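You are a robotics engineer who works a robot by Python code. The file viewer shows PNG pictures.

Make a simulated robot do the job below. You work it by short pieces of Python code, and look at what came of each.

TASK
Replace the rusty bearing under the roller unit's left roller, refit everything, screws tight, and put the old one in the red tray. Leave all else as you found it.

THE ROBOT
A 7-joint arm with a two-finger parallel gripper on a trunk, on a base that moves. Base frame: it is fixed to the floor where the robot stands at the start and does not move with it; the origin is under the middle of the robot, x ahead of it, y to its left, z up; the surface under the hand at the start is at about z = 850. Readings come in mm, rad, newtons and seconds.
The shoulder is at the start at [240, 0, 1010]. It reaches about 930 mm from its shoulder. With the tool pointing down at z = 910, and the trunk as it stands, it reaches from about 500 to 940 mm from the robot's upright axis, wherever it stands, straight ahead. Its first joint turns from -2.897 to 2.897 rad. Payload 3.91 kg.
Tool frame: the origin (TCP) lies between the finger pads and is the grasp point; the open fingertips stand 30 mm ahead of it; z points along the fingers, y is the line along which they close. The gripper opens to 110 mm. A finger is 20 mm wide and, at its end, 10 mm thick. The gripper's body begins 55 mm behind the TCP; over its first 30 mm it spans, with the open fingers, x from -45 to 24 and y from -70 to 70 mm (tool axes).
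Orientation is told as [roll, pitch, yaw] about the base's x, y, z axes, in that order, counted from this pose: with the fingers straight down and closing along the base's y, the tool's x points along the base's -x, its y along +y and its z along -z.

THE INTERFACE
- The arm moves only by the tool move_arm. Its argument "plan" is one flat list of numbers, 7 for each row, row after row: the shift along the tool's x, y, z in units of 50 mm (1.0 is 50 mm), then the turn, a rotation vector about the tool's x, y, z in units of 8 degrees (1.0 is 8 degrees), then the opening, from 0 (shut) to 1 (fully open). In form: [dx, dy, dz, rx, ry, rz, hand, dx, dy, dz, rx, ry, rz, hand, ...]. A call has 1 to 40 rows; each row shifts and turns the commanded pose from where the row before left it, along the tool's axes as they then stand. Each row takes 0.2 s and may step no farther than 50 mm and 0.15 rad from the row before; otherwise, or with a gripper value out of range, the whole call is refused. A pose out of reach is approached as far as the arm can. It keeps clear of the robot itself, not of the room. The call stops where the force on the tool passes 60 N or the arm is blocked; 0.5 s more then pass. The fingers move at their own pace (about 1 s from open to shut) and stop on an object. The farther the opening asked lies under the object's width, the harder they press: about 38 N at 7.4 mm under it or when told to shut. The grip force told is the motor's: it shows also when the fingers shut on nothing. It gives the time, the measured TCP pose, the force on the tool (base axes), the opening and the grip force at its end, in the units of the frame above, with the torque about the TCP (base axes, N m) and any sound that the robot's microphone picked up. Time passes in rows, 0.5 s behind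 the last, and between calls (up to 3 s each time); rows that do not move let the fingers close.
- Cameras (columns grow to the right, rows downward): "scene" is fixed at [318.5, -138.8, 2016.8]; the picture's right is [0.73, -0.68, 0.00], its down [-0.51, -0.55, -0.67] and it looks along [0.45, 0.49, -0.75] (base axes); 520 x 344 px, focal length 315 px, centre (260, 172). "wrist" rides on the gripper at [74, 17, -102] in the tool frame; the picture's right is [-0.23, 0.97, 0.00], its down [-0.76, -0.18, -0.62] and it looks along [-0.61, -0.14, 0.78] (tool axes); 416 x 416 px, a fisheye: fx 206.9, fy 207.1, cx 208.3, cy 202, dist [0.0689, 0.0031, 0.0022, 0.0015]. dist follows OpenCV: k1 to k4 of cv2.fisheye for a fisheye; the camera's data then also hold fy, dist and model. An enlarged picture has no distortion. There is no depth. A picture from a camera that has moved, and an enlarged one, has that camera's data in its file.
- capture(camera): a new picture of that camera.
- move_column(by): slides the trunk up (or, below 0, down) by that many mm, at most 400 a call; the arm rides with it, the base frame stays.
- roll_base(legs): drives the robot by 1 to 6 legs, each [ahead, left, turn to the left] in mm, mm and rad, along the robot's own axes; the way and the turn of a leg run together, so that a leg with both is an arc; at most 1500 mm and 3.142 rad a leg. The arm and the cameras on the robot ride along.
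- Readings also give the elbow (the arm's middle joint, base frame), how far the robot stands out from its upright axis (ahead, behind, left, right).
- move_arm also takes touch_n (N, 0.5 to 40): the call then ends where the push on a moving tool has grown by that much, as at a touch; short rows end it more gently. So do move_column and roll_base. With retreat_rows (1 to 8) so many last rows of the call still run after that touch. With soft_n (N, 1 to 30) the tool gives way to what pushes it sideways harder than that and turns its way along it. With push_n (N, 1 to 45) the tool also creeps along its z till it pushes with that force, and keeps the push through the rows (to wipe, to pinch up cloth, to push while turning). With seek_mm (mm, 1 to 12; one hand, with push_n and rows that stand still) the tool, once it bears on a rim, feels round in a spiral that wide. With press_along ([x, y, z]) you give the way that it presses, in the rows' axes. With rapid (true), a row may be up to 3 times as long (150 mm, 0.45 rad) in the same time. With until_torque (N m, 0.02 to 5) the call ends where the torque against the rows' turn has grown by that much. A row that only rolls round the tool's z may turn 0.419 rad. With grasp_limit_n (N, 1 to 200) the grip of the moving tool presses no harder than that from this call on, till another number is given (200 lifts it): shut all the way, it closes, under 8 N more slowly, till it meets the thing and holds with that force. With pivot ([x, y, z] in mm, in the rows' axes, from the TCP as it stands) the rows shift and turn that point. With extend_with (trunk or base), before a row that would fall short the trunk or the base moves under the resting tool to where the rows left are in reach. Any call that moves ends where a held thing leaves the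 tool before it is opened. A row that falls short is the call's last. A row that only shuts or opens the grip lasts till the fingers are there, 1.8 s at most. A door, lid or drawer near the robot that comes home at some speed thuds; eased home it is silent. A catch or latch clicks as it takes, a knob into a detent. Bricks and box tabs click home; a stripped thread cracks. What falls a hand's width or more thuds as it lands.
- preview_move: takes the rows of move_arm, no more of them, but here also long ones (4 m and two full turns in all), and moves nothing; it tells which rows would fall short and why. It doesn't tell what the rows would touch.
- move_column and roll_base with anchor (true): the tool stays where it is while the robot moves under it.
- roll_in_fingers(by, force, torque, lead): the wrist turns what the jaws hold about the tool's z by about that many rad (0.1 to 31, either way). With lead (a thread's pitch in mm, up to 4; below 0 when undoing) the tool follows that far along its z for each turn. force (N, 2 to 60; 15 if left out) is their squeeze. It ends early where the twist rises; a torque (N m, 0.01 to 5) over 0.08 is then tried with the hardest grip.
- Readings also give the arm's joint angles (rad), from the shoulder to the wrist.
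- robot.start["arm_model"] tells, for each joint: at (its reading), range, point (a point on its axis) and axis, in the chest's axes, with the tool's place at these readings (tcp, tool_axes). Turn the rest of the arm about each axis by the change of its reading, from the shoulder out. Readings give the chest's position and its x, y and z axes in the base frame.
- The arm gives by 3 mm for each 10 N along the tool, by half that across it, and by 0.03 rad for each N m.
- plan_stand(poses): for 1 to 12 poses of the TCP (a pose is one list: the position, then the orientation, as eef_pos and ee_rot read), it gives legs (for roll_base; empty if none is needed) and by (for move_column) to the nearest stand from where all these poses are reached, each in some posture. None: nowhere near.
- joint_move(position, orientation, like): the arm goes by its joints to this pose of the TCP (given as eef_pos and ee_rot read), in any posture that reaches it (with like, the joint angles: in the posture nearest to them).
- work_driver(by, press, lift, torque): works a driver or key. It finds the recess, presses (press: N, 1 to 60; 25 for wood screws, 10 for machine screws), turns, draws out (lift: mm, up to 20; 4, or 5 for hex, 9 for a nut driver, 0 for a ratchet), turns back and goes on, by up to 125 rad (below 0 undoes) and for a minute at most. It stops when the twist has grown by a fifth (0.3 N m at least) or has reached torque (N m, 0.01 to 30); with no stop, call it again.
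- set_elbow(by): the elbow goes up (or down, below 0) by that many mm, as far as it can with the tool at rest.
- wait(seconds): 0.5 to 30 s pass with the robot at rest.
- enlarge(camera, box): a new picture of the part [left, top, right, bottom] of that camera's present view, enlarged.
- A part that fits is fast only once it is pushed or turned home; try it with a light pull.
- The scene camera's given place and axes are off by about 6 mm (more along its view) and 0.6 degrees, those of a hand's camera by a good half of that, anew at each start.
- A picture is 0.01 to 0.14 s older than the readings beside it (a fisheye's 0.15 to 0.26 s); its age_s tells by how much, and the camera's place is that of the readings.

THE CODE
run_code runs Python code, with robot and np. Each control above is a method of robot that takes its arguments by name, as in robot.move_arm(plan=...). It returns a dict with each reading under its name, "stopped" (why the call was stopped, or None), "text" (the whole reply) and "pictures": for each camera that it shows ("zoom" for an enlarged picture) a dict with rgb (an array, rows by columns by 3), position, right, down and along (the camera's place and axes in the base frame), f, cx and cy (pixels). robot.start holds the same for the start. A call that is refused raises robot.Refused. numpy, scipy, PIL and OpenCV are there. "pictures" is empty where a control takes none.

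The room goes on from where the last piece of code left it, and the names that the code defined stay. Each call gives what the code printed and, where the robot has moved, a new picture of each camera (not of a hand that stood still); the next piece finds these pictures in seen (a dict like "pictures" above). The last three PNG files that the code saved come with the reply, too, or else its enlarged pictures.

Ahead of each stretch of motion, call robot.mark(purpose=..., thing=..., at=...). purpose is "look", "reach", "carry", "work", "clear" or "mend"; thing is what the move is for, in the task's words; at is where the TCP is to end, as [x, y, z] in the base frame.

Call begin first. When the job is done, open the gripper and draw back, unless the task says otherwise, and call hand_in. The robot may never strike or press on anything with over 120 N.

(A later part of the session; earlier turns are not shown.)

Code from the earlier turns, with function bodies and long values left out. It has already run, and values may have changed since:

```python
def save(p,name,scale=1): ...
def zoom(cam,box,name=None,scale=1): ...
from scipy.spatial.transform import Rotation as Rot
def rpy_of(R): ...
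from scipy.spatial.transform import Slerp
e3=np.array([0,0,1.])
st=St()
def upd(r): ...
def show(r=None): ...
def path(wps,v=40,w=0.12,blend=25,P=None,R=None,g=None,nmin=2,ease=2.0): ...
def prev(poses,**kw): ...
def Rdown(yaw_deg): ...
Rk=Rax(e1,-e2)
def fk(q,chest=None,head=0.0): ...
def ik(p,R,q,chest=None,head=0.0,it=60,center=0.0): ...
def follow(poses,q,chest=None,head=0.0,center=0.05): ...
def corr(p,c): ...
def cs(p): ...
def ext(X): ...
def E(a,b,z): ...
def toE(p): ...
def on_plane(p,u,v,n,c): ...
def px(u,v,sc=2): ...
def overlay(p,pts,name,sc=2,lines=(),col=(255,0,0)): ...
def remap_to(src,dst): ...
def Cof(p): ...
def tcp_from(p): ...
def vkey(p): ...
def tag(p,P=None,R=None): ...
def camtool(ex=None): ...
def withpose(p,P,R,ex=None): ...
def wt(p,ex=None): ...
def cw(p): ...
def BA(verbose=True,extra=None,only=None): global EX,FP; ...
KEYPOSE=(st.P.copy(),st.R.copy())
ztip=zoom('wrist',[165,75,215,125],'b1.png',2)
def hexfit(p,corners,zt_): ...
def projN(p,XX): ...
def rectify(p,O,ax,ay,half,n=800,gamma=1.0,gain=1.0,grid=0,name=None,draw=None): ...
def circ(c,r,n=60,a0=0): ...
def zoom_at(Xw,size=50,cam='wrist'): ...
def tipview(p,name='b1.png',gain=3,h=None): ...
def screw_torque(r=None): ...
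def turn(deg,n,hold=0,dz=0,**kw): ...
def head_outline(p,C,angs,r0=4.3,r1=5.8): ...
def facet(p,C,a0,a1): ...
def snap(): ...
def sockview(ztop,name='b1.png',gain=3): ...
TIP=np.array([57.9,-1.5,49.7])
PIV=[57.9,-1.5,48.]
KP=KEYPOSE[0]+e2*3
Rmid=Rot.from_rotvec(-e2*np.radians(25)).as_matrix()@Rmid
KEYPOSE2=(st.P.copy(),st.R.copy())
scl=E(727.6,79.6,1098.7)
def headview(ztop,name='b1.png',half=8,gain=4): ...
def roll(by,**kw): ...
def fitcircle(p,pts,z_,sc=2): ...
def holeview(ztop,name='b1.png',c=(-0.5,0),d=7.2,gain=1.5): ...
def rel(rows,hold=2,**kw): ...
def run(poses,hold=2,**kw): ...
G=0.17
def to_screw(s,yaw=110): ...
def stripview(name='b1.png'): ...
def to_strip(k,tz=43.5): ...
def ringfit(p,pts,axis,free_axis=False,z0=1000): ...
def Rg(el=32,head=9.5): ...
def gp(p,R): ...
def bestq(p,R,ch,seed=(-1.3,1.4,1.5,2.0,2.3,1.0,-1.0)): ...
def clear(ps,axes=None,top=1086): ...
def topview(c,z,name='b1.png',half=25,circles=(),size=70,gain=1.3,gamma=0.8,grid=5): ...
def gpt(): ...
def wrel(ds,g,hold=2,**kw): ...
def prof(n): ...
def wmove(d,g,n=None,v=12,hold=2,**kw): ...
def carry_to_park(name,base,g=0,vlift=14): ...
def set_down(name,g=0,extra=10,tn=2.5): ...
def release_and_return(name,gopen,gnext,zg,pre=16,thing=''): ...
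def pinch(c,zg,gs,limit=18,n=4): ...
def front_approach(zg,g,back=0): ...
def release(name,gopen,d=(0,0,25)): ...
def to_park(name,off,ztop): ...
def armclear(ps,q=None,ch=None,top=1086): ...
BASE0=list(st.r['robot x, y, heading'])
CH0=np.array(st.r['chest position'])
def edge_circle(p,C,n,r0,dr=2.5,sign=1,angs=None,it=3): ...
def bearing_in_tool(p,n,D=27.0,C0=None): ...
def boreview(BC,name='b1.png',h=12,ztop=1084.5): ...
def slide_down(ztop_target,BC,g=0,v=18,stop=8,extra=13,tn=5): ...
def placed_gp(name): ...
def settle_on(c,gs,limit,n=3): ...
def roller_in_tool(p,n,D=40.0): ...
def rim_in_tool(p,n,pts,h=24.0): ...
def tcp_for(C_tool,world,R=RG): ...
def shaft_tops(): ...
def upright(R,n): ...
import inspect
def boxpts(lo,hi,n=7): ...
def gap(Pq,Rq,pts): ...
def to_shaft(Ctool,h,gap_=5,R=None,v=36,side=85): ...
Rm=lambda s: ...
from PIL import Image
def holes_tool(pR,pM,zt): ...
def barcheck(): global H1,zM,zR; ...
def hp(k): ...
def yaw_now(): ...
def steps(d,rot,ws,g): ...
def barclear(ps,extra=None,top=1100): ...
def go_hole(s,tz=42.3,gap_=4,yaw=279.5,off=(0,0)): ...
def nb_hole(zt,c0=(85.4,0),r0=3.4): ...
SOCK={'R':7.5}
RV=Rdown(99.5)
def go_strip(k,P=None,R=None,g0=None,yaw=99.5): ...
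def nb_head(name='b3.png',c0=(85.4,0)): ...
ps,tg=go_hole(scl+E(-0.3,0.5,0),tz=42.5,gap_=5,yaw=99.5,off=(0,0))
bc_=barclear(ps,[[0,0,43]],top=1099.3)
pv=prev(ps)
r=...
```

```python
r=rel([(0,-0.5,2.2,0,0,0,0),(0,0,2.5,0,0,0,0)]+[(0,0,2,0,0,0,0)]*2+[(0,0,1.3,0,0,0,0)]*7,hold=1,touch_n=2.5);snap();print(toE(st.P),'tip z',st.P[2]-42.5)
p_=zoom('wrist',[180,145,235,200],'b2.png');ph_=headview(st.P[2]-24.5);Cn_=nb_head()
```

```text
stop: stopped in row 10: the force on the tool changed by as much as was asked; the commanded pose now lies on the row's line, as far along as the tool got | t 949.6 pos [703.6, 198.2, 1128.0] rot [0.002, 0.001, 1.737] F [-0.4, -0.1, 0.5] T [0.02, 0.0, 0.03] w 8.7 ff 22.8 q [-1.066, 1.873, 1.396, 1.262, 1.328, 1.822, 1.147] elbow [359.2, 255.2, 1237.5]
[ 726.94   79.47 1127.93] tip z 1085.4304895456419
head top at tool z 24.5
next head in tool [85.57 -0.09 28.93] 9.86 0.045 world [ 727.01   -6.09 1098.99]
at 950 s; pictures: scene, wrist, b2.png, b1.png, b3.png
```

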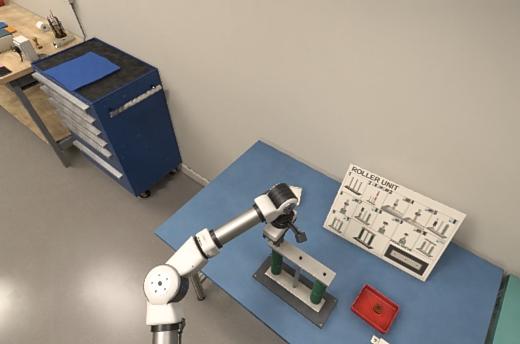

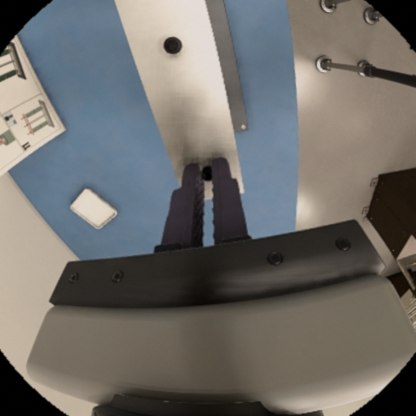

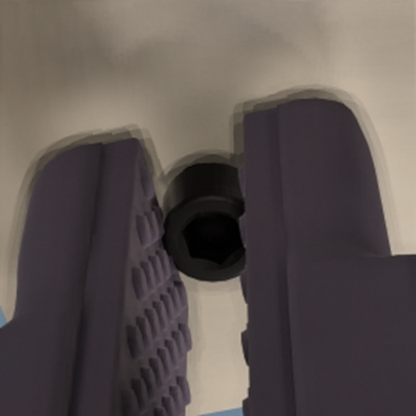

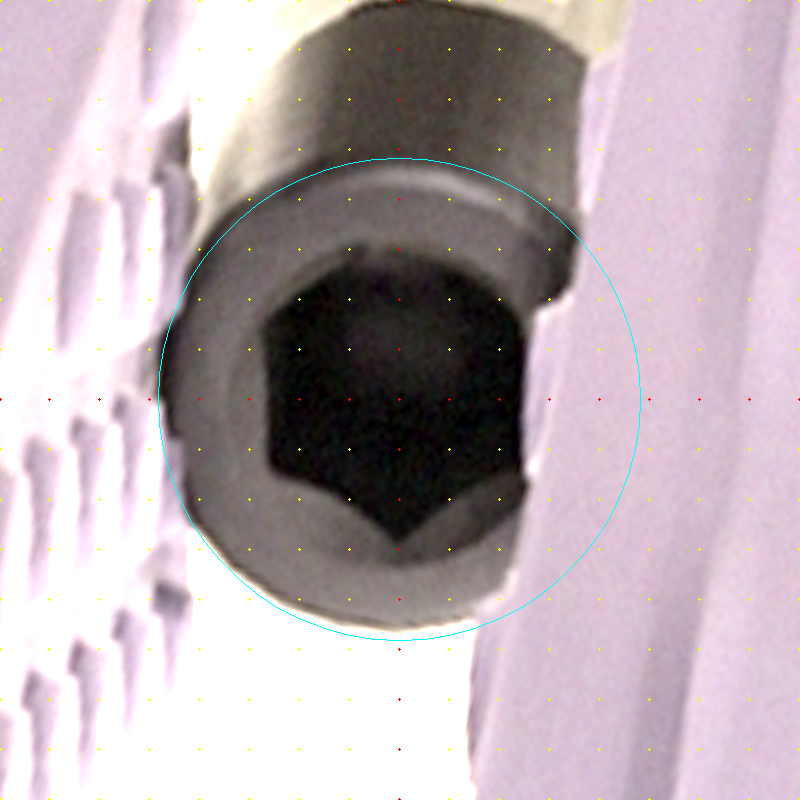

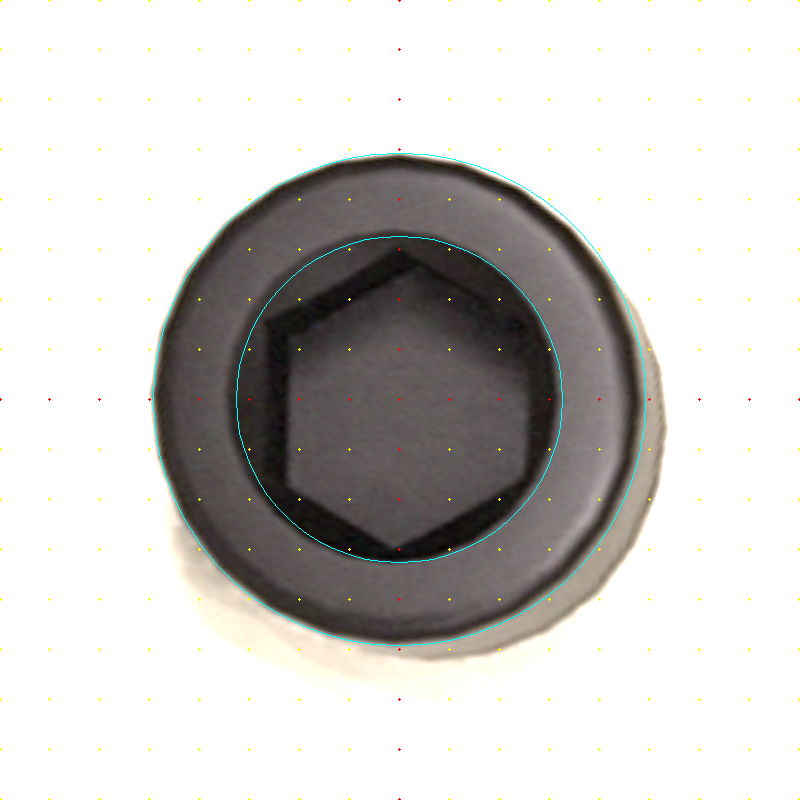

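```python
robot.mark(purpose='work',thing='screw in the top bar',at=[float(x) for x in st.P-e3*4])
r=roll(30,force=15,lead=1.0);snap();print(toE(st.P),yaw_now())
ph_=headview(st.P[2]-24.6,'b2.png');p_=zoom('wrist',[180,145,235,200],'b1.png')
```

```text
stop: None | t 1012.4 pos [702.6, 198.1, 1124.0] rot [-0.015, -0.002, 0.333] F [0.2, -0.3, 0.2] T [-0.02, 0.03, 0.0] w 15.2 ff 0.1 q [-1.065, 1.812, 1.325, 1.274, 1.391, 1.862, 2.536] elbow [362.3, 260.7, 1213.5]
{'stopped': None, 'mean force': [0.15, 0.27, -0.24], 'chest position': [63.9, -28.1, 1121.7], 'fingers rolled': 20.246, 'strokes': 7}
[ 726.05   79.84 1124.67] 19.119868051557557
head top at tool z 24.6
at 1012 s; pictures: scene, wrist, b2.png, b1.png
```

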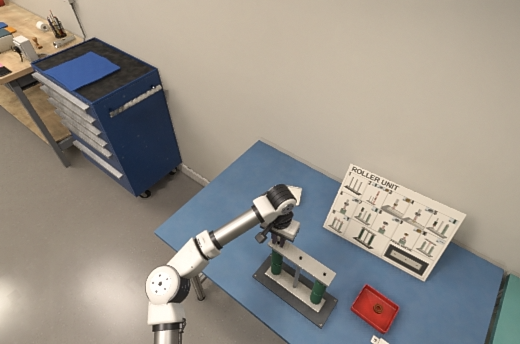

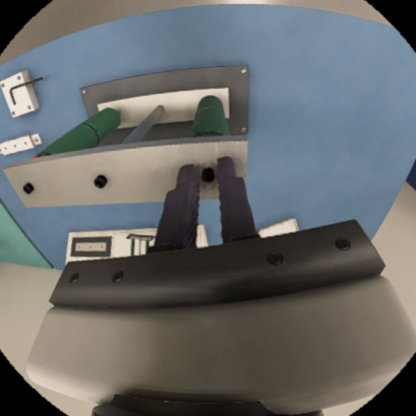

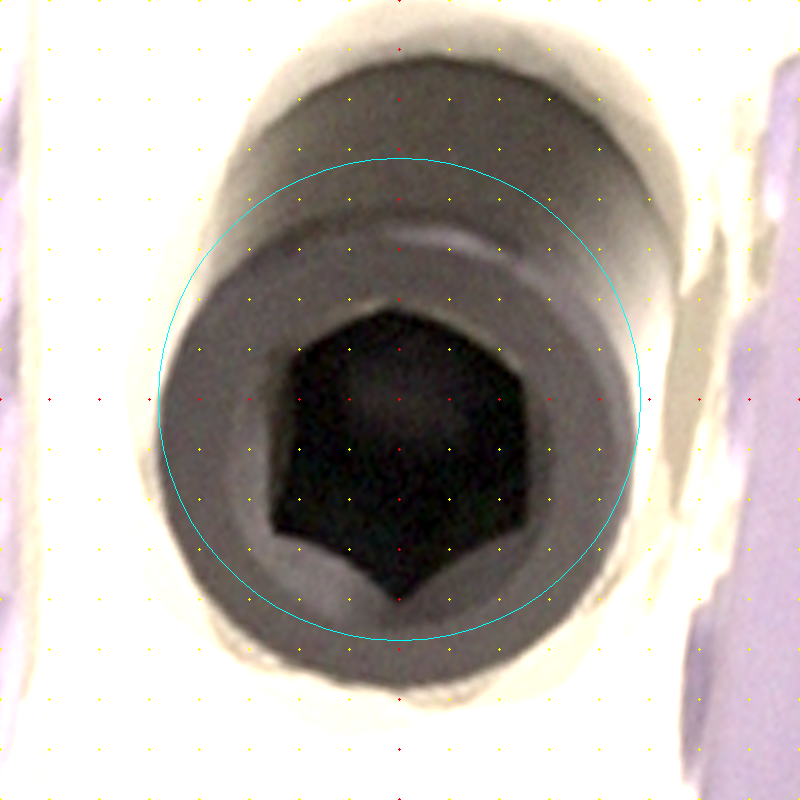

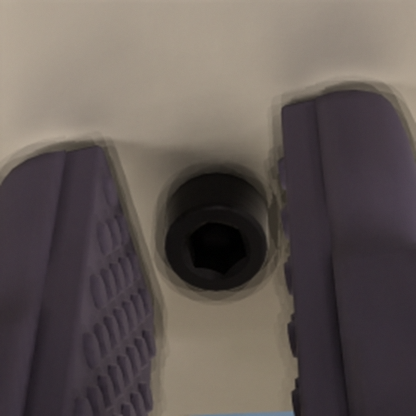

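```python
r=roll(12,force=15,lead=0.3);snap();print(toE(st.P),yaw_now())
ph_=headview(1099.3,'b2.png');p_=zoom('wrist',[180,145,235,200],'b1.png')
```

```text
stop: it turns too hard, or the strokes slip, at about 0.15 N m | t 1070.9 pos [703.4, 197.6, 1124.5] rot [0.001, 0.009, 1.982] F [0.1, 0.3, -0.5] T [-0.01, 0.0, 0.0] w 35.6 ff 0.1 q [-1.073, 1.88, 1.415, 1.269, 1.307, 1.801, 0.906] elbow [354.7, 254.3, 1236.1]
{'stopped': 'it turns too hard, or the strokes slip, at about 0.15 N m', 'mean force': [-0.02, 0.06, 0.19], 'chest position': [63.9, -28.1, 1121.7], 'fingers rolled': 8.587, 'strokes': 6}
[ 726.83   79.27 1124.36] 113.56151997386449
head top at tool z 25.1
at 1071 s; pictures: scene, wrist, b2.png, b1.png
```

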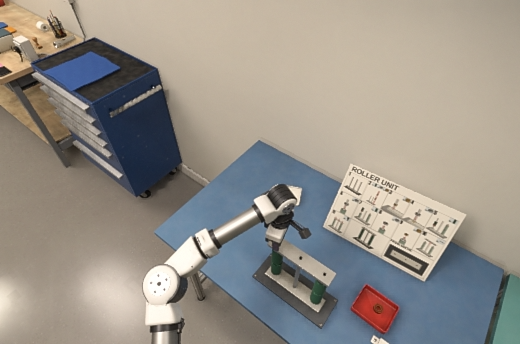

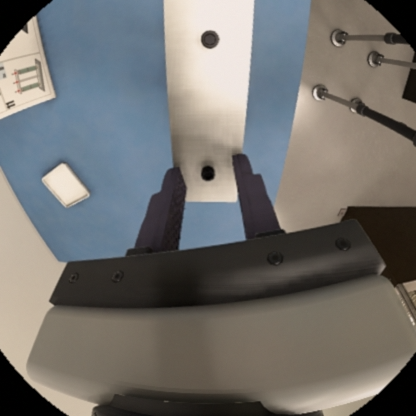

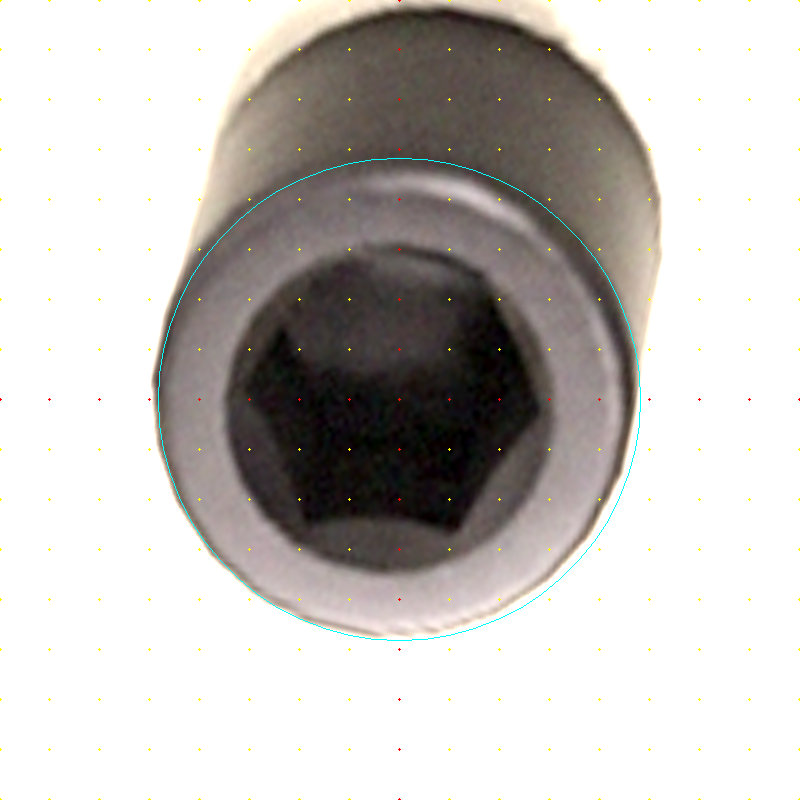

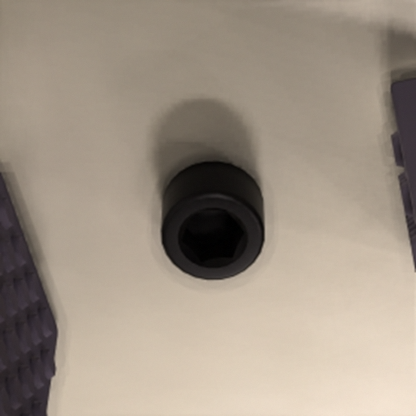

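```python
SOCK['L']=10.6
p_=zoom('scene',[320,160,470,285],'b1.png',2)
print('Rk',np.round(np.c_[toE(Rk[:,0]),toE(Rk[:,1]),toE(Rk[:,2])],2))
for nm_,v_ in (('KEYPOSE',KEYPOSE),('KEYPOSE2',KEYPOSE2)):
    print(nm_,toE(v_[0]),np.round(Rot.from_matrix(Rk.T@v_[1]).as_rotvec(degrees=True),2))
print('KP',KP if isinstance(KP,tuple) else toE(KP),'Rmid',np.round(np.c_[toE(Rmid[:,0]),toE(Rmid[:,1]),toE(Rmid[:,2])],2),TIP,PIV,BASE0,CH0)
for nm_ in ['zk7','zk8','zk9','ztip']:
    v_=globals()[nm_];print(nm_,type(v_),v_['rgb'].shape if isinstance(v_,dict) else None)
Image.fromarray(np.hstack([globals()[nm_]['rgb'] for nm_ in ['zk7','zk8','zk9','ztip'] if globals()[nm_]['rgb'].shape[0]==416])).save('b2.png')
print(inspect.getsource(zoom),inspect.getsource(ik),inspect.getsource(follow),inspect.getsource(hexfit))
```

```text
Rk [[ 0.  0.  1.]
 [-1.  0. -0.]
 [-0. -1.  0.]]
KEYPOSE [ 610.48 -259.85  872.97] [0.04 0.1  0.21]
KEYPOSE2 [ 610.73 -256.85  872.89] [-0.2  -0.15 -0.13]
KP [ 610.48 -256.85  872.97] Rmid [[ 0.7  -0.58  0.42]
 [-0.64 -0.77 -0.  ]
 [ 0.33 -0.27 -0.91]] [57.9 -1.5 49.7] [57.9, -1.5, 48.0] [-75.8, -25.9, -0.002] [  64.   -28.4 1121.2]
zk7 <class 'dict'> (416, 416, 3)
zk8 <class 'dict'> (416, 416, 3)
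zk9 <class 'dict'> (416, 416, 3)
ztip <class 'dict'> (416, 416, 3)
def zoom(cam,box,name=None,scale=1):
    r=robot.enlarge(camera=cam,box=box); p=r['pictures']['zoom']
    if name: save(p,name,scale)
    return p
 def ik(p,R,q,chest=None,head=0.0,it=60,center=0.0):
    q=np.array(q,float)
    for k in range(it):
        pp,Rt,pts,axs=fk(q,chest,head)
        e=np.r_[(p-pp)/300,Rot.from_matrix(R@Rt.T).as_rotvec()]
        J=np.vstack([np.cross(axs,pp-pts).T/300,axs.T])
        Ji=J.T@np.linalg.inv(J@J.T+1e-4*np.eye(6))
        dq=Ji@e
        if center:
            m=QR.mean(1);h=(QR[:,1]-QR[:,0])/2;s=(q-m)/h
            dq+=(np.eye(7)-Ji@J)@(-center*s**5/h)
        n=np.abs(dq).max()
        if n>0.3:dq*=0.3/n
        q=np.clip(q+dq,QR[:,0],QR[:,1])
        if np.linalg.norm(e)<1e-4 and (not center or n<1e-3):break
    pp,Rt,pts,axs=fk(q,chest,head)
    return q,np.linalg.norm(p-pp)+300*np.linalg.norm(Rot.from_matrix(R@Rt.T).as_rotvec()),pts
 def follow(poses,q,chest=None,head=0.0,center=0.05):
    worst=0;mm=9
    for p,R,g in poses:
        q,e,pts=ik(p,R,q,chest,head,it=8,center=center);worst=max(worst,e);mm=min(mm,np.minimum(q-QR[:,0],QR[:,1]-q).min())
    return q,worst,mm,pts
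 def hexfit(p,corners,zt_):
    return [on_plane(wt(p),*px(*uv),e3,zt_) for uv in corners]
at 1071 s; pictures: b1.png, b2.png
```

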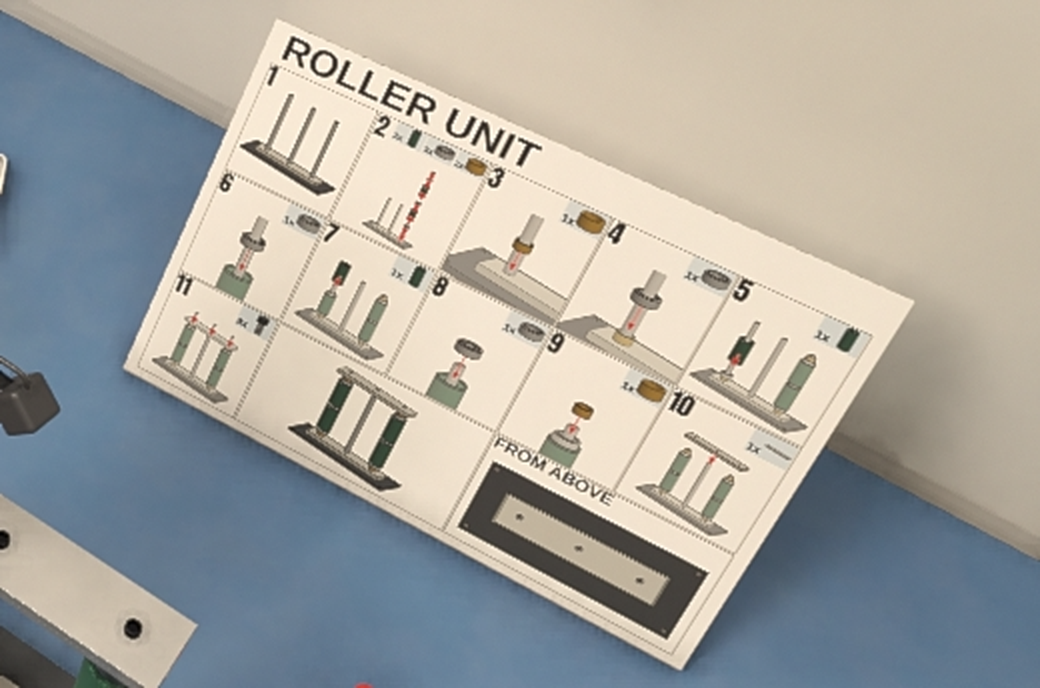

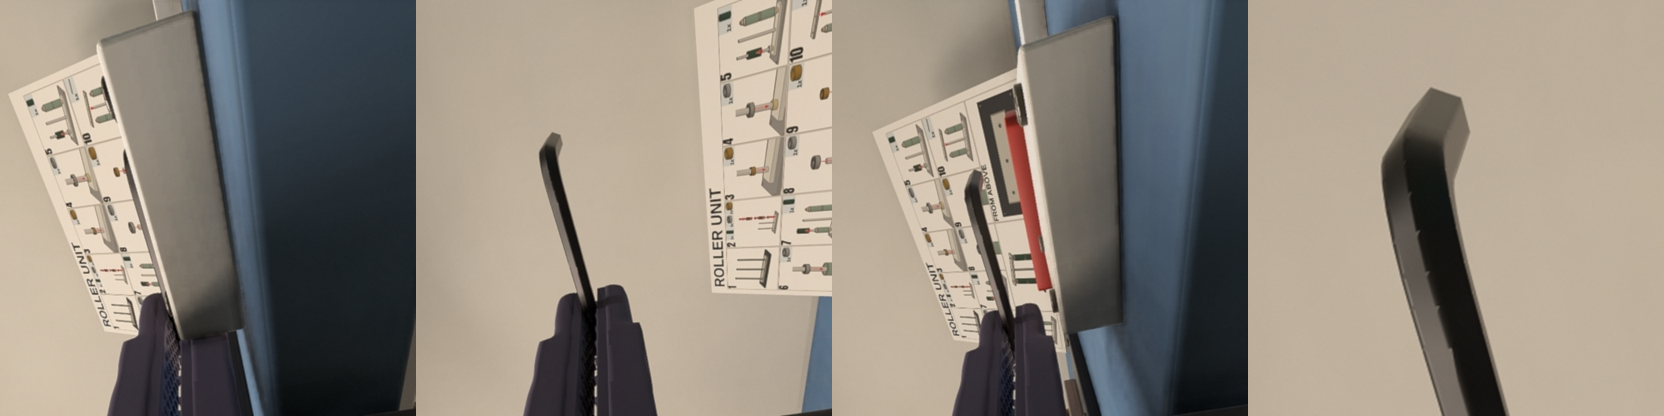

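```python
KPRE=E(578,-256.5,873.5)
sl_=Slerp([0,1],Rot.from_matrix([st.R,Rk]));Rm=lambda s:sl_([s]).as_matrix()[0]
for up in (417,400):
    ps=path([(st.P+e3*40,st.R,.25),(E(690,-40,1215),Rm(.3),.15),(KPRE+e3*up,Rk,.11)],v=38,w=.13,blend=50,ease=2.5)
    print(len(ps),barclear(ps),armclear(ps,top=1100));pv=prev(ps)
```

```text
16 [11, 21, 37, 53, 64, 75, 85, 96, 107, 118, 133, 152, 175, 194, 205, 210] ([122, 139, 157, 176, 188, 202, 214, 225, 238, 253, 270, 287, 305, 319, 328, 331], array([-0.83,  2.15,  1.19,  2.36,  2.45,  1.75, -0.17]), np.float64(0.0), np.float64(0.01), array([ 386.7 ,  167.48, 1328.96]))
every row is in reach
16 [11, 21, 37, 53, 64, 74, 83, 93, 102, 112, 125, 143, 165, 182, 194, 198] ([122, 139, 157, 176, 188, 202, 212, 221, 233, 247, 262, 279, 297, 310, 319, 322], array([-0.82,  2.15,  1.24,  2.38,  2.48,  1.76, -0.21]), np.float64(0.0), np.float64(0.01), array([ 389.98,  165.75, 1327.03]))
every row is in reach
at 1071 s; pictures: scene, wrist
```

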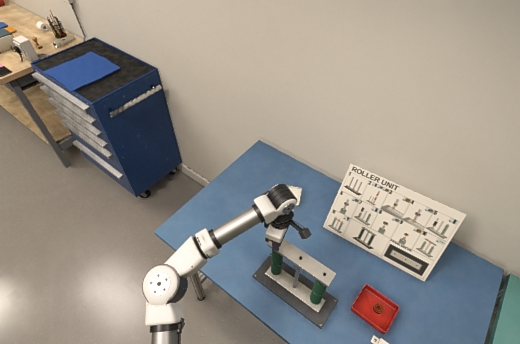

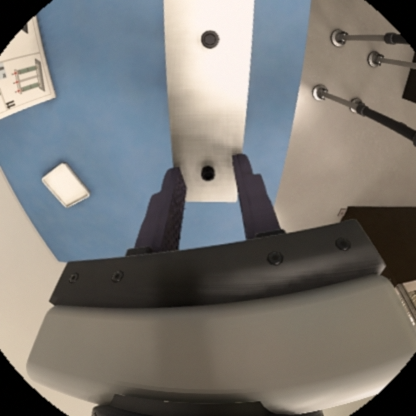

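```python
robot.mark(purpose='reach',thing='hex key',at=[float(x) for x in KEYPOSE2[0]])
r=run(ps,hold=1,grasp_limit_n=200);print(toE(st.P),np.round(Rot.from_matrix(Rk.T@st.R).as_rotvec(degrees=True),2),r['chest position'])
Qj=np.array(r['joint angles']);pp_,Rt_,pts_,axs_=fk(Qj,r['chest position'],0.0);print([np.round(toE(q_)).tolist() for q_ in pts_])
pv=prev([(st.P+E(34,0,-8),Rk,.11)])
```

```text
stop: None | t 1074.5 pos [612.7, -156.8, 1272.9] rot [-1.569, 0.001, 1.737] F [-0.4, 0.5, -0.4] T [0.0, 0.0, 0.02] w 12.8 ff 0.0 q [-0.785, 2.049, 1.22, 2.379, 2.534, 1.813, -0.127] elbow [409.3, 169.0, 1295.4]
[ 578.42 -255.77 1272.9 ] [-0.1  -0.02 -0.06] [63.9, -28.1, 1121.4]
[[157.0, -55.0, 1221.0], [157.0, -55.0, 1121.0], [235.0, 1.0, 1171.0], [432.0, 100.0, 1298.0], [433.0, -20.0, 1303.0], [376.0, -256.0, 1273.0], [446.0, -256.0, 1273.0]]
every row is in reach
at 1075 s; pictures: scene, wrist
```

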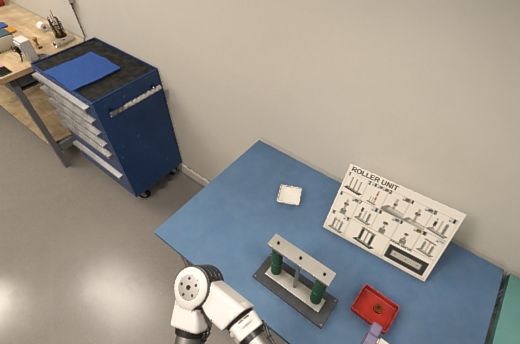

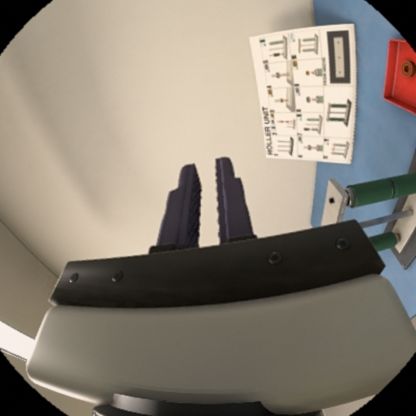

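```python
r=robot.move_column(by=-392);upd(r);show(r);snap();print(toE(st.P),np.round(Rot.from_matrix(Rk.T@st.R).as_rotvec(degrees=True),2),r['chest position'])
zk10=zoom('wrist',[120,20,320,220],'b1.png',2)
```

```text
stop: None | t 1080.0 pos [613.1, -157.8, 880.8] rot [-1.568, 0.002, 1.739] F [-1.0, -0.2, -0.5] T [-0.02, -0.02, 0.06] w 12.8 ff 0.1 q [-0.784, 2.051, 1.222, 2.381, 2.534, 1.813, -0.131] elbow [410.1, 170.5, 908.1]
[ 577.69 -256.7   880.53] [-0.13 -0.12 -0.07] [62.7, -27.5, 730.6]
at 1080 s; pictures: scene, wrist, b1.png
```

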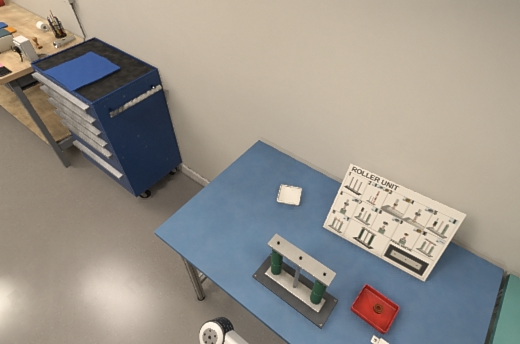

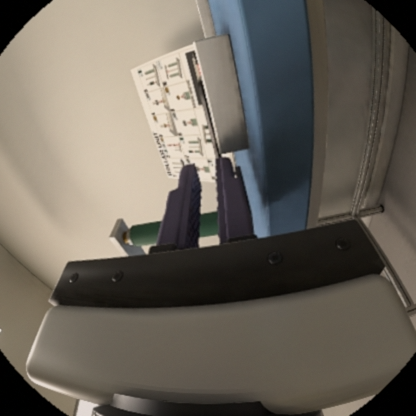

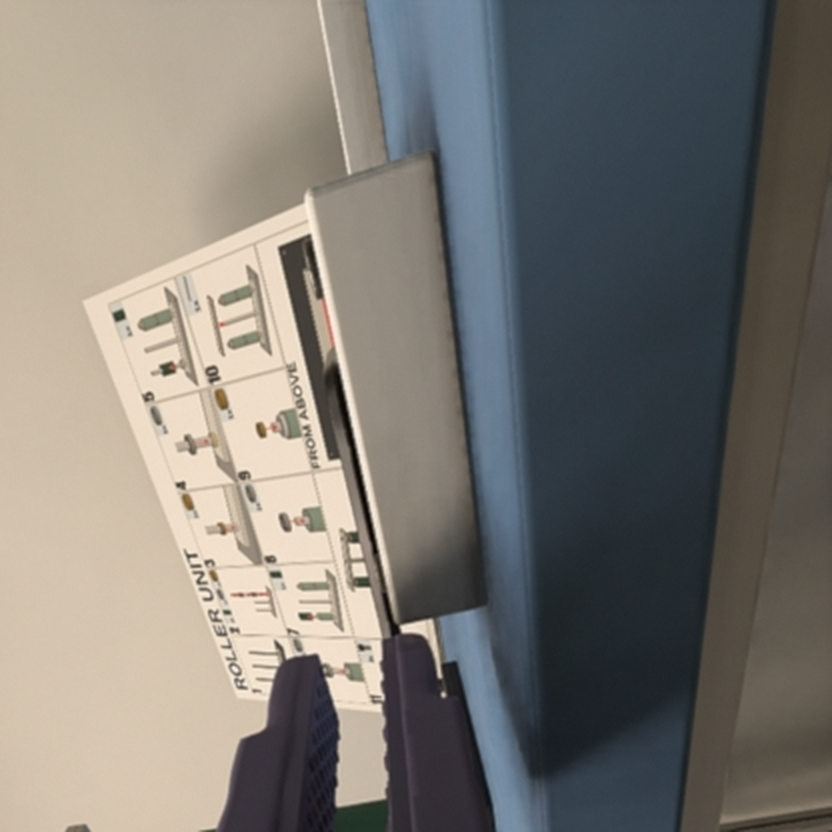

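```python
d_=toE(KEYPOSE2[0]-st.P);print(d_)
r=wrel([(2,0,d_[2]*0.5+0.2),(4,d_[1],d_[2]*0.5+0.2)]+[((d_[0]-6)/6,0,0)]*6,.11,hold=2,touch_n=3);snap();print(toE(st.P),r.get('mean force'))
zk11=zoom('wrist',[130,60,290,220],'b1.png',2)
```

```text
[33.04 -0.14 -7.64]
stop: None | t 1082.1 pos [645.6, -152.0, 873.9] rot [-1.568, 0.002, 1.739] F [-0.3, -0.2, 0.4] T [-0.01, 0.04, -0.03] w 12.8 ff 0.1 q [-0.792, 2.032, 1.286, 2.32, 2.595, 1.731, -0.122] elbow [408.8, 173.4, 902.5]
[ 610.81 -255.65  873.86] [-0.05, -0.36, 0.02]
at 1082 s; pictures: scene, wrist, b1.png
```

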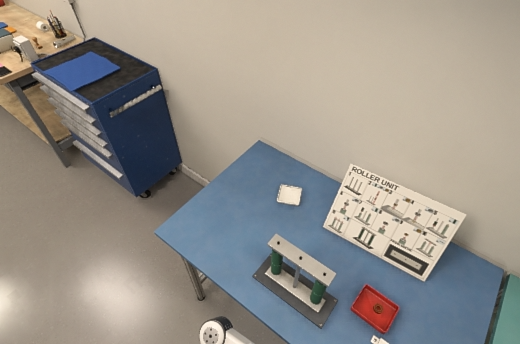

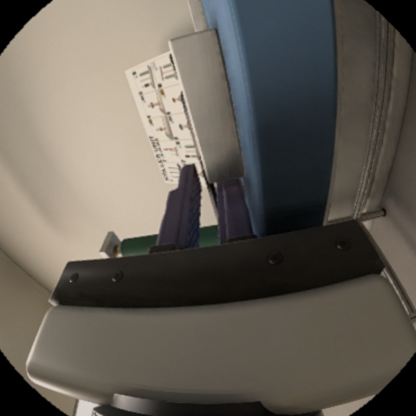

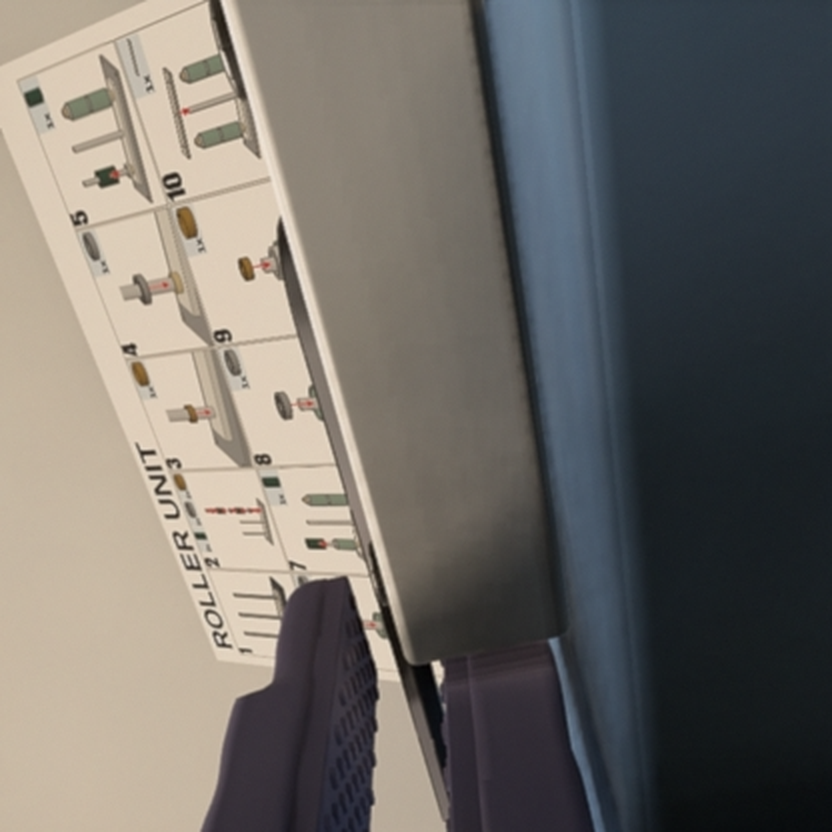

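```python
r=wrel([(0,-0.5,-0.7),(0,-0.5,-0.6),(0,0,0),(0,0,0)],[.11,.09,0,0],hold=3);snap();print(toE(st.P),r.get('mean force'))
KEYPOSE3=(st.P.copy(),st.R.copy())
zk12=zoom('wrist',[130,60,290,220],'b1.png',2)
```

```text
stop: None | t 1084.2 pos [644.5, -153.4, 872.7] rot [-1.57, 0.004, 1.74] F [-0.8, 0.4, 2.0] T [-0.05, -0.03, -0.02] w 3.8 ff 38.3 q [-0.787, 2.032, 1.292, 2.321, 2.599, 1.737, -0.127] elbow [411.6, 173.1, 899.3]
[ 610.18 -257.75  873.07] [-0.31, 0.13, 2.2]
at 1084 s; pictures: scene, wrist, b1.png
```

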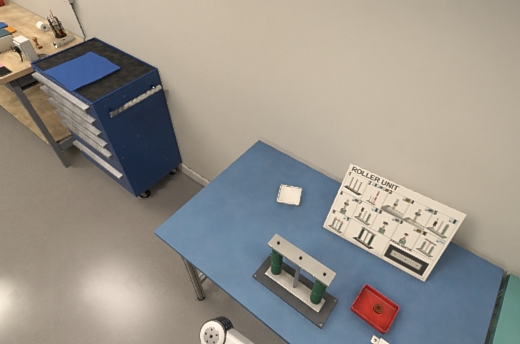

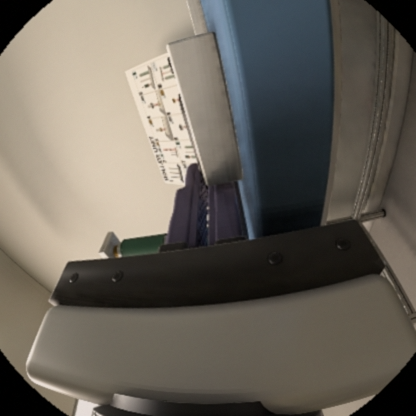

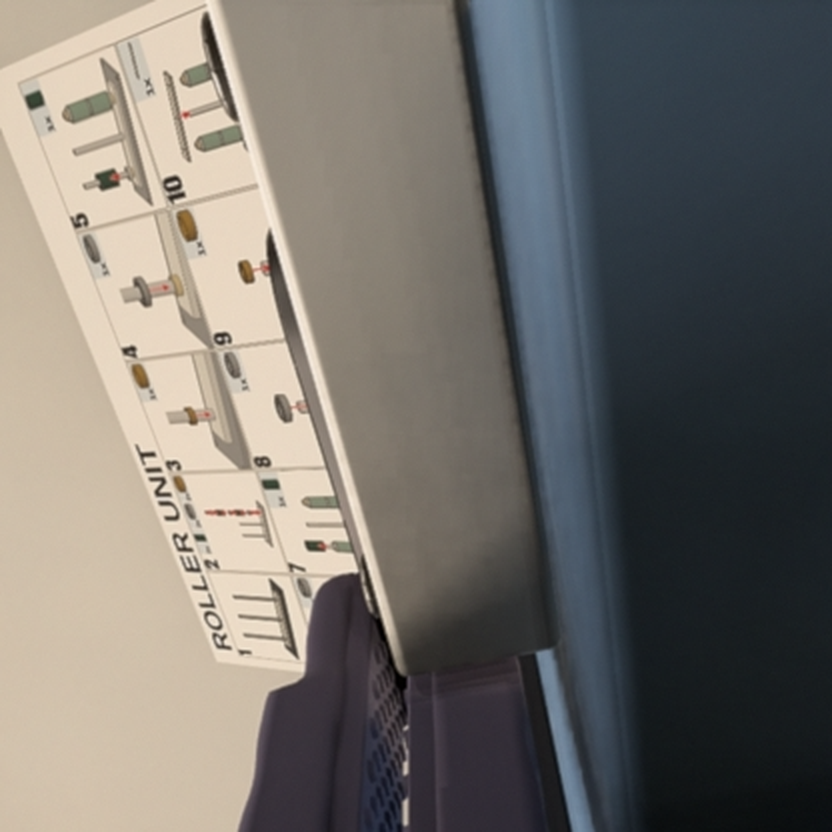

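```python
robot.mark(purpose='carry',thing='hex key',at=[float(x) for x in st.P+e3*390])
r=robot.move_column(by=390);upd(r);show(r);snap();print(toE(st.P),r['chest position'])
ztip2=zoom('wrist',[167,69,207,109]);tipview(ztip2,'b1.png');tipview(ztip,'b2.png')
zk13=zoom('wrist',[130,60,290,220],'b3.png',2)
```

```text
stop: None | t 1089.1 pos [645.4, -153.6, 1261.5] rot [-1.567, 0.001, 1.739] F [-0.6, 0.2, -0.4] T [0.0, 0.0, 0.01] w 3.7 ff 37.7 q [-0.787, 2.03, 1.292, 2.321, 2.597, 1.737, -0.126] elbow [415.0, 172.4, 1289.2]
[ 611.01 -257.47 1261.49] [62.9, -27.9, 1120.0]
at 1089 s; pictures: scene, wrist, b1.png, b2.png, b3.png
```

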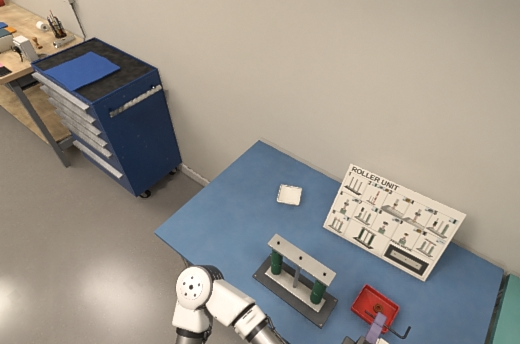

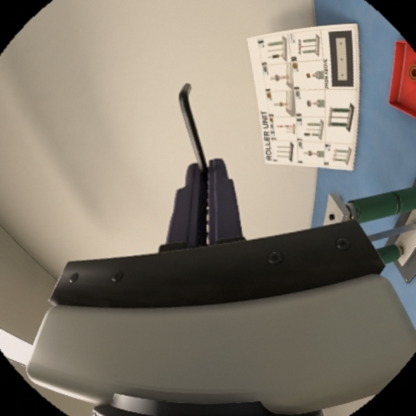

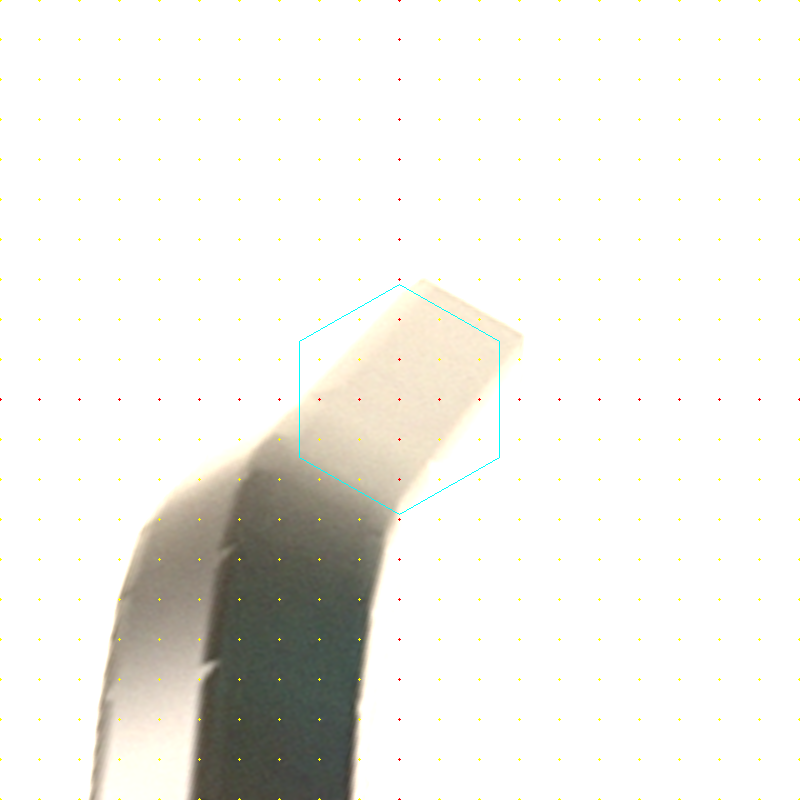

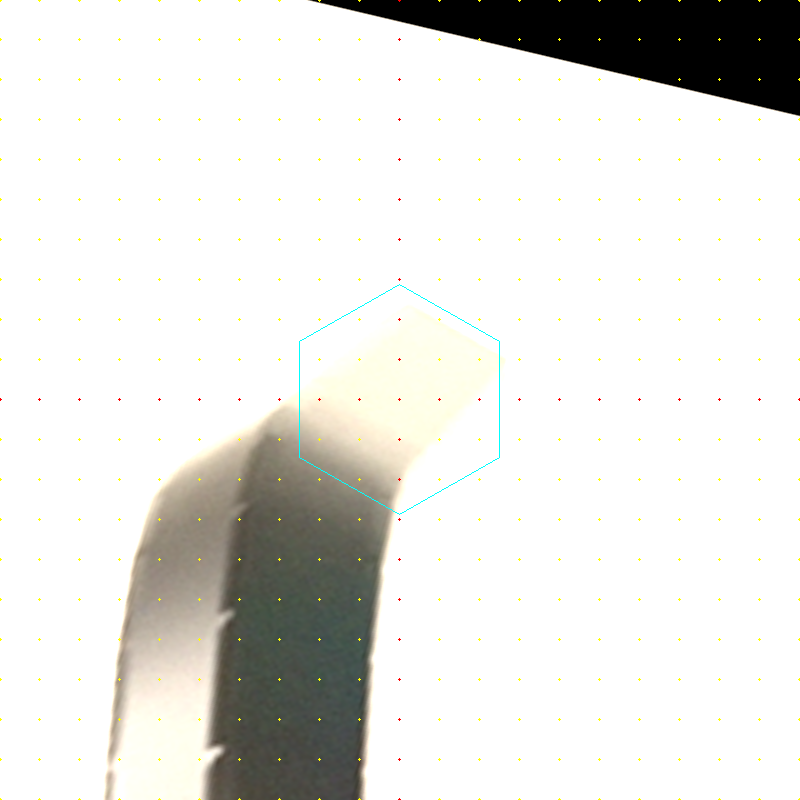

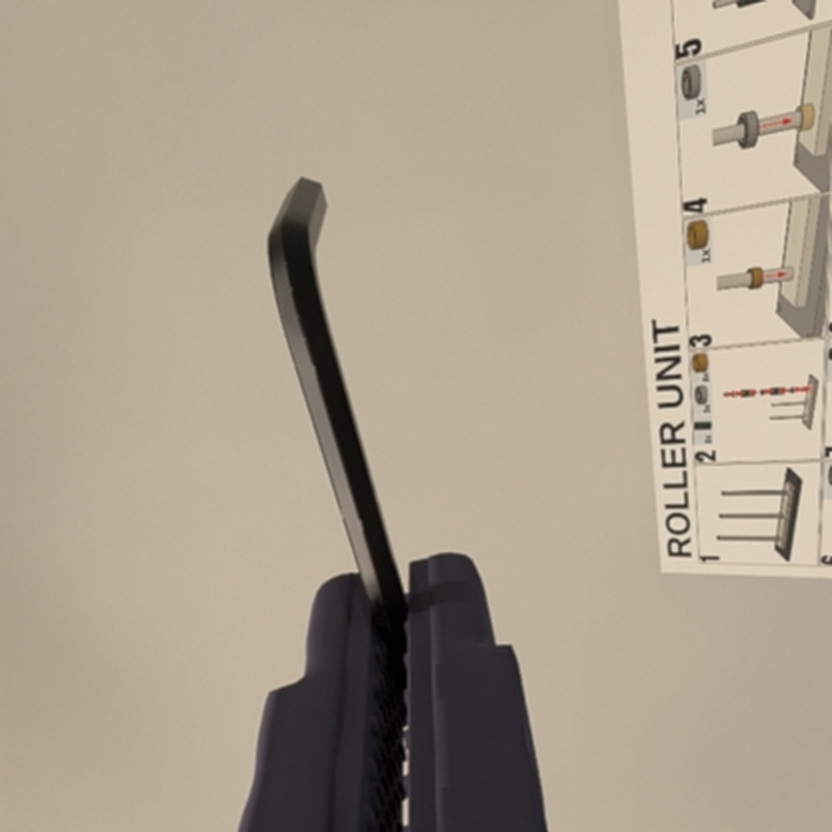

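```python
Kc=st.P+st.R@np.array([25,0,25.])
zs5=zoom_at(Kc,66,cam='scene');save(zs5,'b2.png',2)
Kc=st.P+st.R@np.array([25,-2.5,25.])
rectify(cs(zs5),Kc,st.R[:,0],st.R[:,2],50,gain=1.3,gamma=0.8,grid=5,name='b1.png',draw=[np.array([(-35,-9.3),(32.9,-9.3),(32.9,24.7)]),np.array([(-35,-25),(-35,5),(-15,5),(-15,-25)])])
```

```text
at 1089 s; pictures: b2.png, b1.png
```

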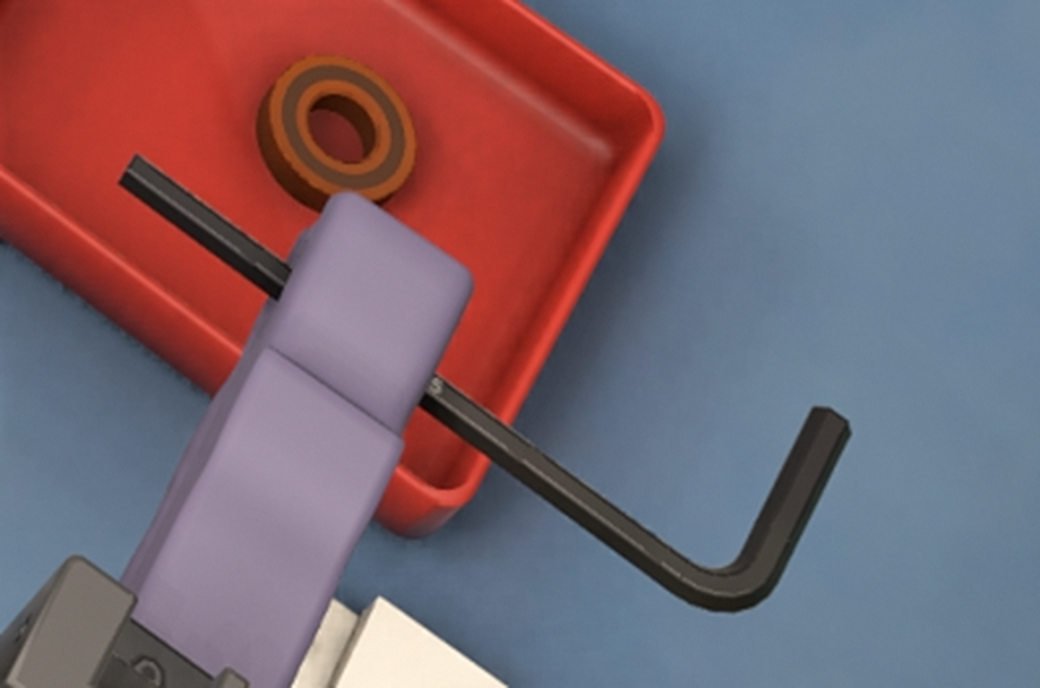

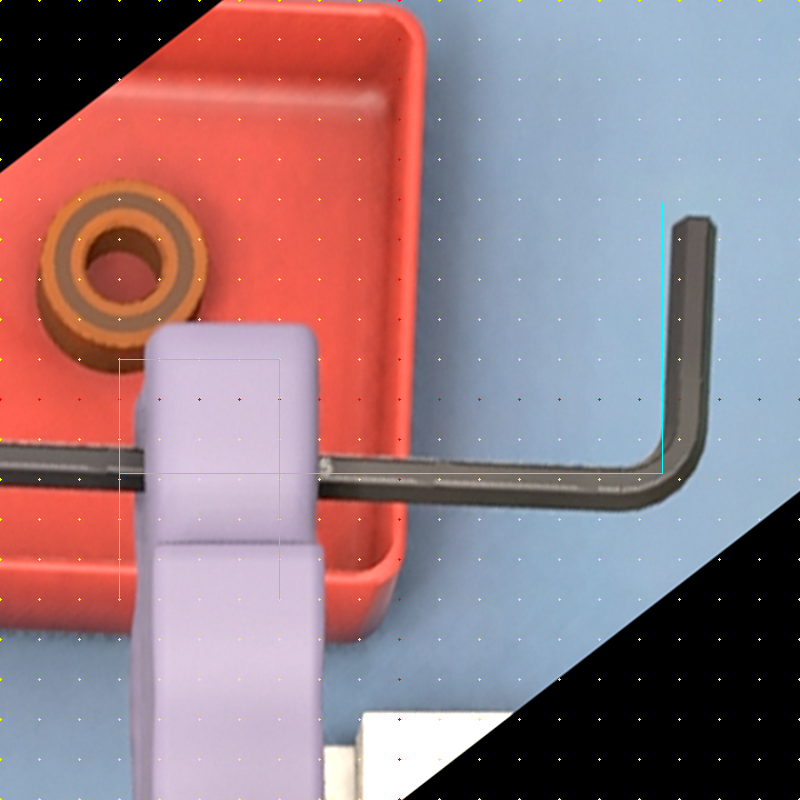

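```python
TIP=np.array([58.25,-0.7,47.4]);KA=2.3
def Rkey(yaw): return Rdown(yaw)@Rot.from_euler('y',-KA,degrees=True).as_matrix()
HT=1099.1
def tipw(): return st.P+st.R@TIP
def keyyaw(R=None):
    R=st.R if R is None else R
    return (np.degrees(np.arctan2(R[1,0],R[0,0]))-180)%360
def sockw(name='b1.png',gain=3):
    p_=zoom('wrist',[167,69,207,109]);t_=tipw();C_=np.array([t_[0],t_[1],HT]);print('tip',np.round(toE(t_),2),'above head %.1f'%(t_[2]-HT),'yaw %.1f'%keyyaw())
    ax=st.R[:,0].copy();ax[2]=0;ax/=np.linalg.norm(ax);ay=np.cross(-e3,ax)
    rectify(cw(p_),C_,ay,ax,8,gain=gain,gamma=0.8,grid=1,name=name,draw=[circ((0,0),2.887,6,np.pi/2),circ((0,0),4.83),circ((0,0),3.27)]);return p_
def keypose(s,yaw,h):
    R_=Rkey(yaw);return np.array([s[0],s[1],HT+h])-R_@TIP,R_
SR_=E(727.3,-91.0,0);SM_=E(727.2,-5.7,0);SL_=E(727.0,79.6,0)
Pt,Rt_=keypose(SR_,SOCK['R']+9.5+120,4)
sl_=Slerp([0,1],Rot.from_matrix([st.R,Rt_]));Rm=lambda s:sl_([s]).as_matrix()[0]
ps=path([(Pt+E(-15,-25,60),Rm(.85),0),(Pt+e3*20,Rt_,0),(Pt,Rt_,0)],v=30,w=.12,blend=30,ease=2.5)
print(toE(Pt),len(ps),barclear(ps,[TIP]),armclear(ps,top=1100)[0]);pv=prev(ps)
if 'every row' in pv['text'] and min(barclear(ps,[TIP])[:-2])>=12:
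    robot.mark(purpose='carry',thing='hex key to the right screw',at=[float(x) for x in Pt-e3*7.5])
    r=run(ps,hold=3);snap();print(np.round(Rot.from_matrix(Rt_.T@st.R).as_rotvec(degrees=True),2))
    pk=sockw();p_=zoom('wrist',[150,55,230,135],'b2.png')
```

```text
[ 692.47  -46.76 1152.8 ] 18 [174, 166, 154, 141, 130, 120, 112, 105, 101, 97, 90, 79, 68, 55, 34, 17, 8, 3] [292, 289, 282, 275, 267, 259, 251, 243, 235, 228, 221, 214, 205, 194, 175, 160, 151, 146]
every row is in reach
stop: None | t 1093.4 pos [690.6, 68.5, 1153.4] rot [-0.007, -0.038, 2.393] F [0.1, -0.1, -0.1] T [0.02, 0.0, 0.0] w 3.7 ff 38.2 q [-0.939, 1.918, 1.332, 1.428, 1.262, 1.88, 0.175] elbow [390.6, 224.2, 1253.3]
[ 0.38  0.08 -0.07]
tip [ 728.64  -90.52 1104.68] above head 5.6 yaw 137.1
at 1093 s; pictures: scene, wrist, b1.png, b2.png
```

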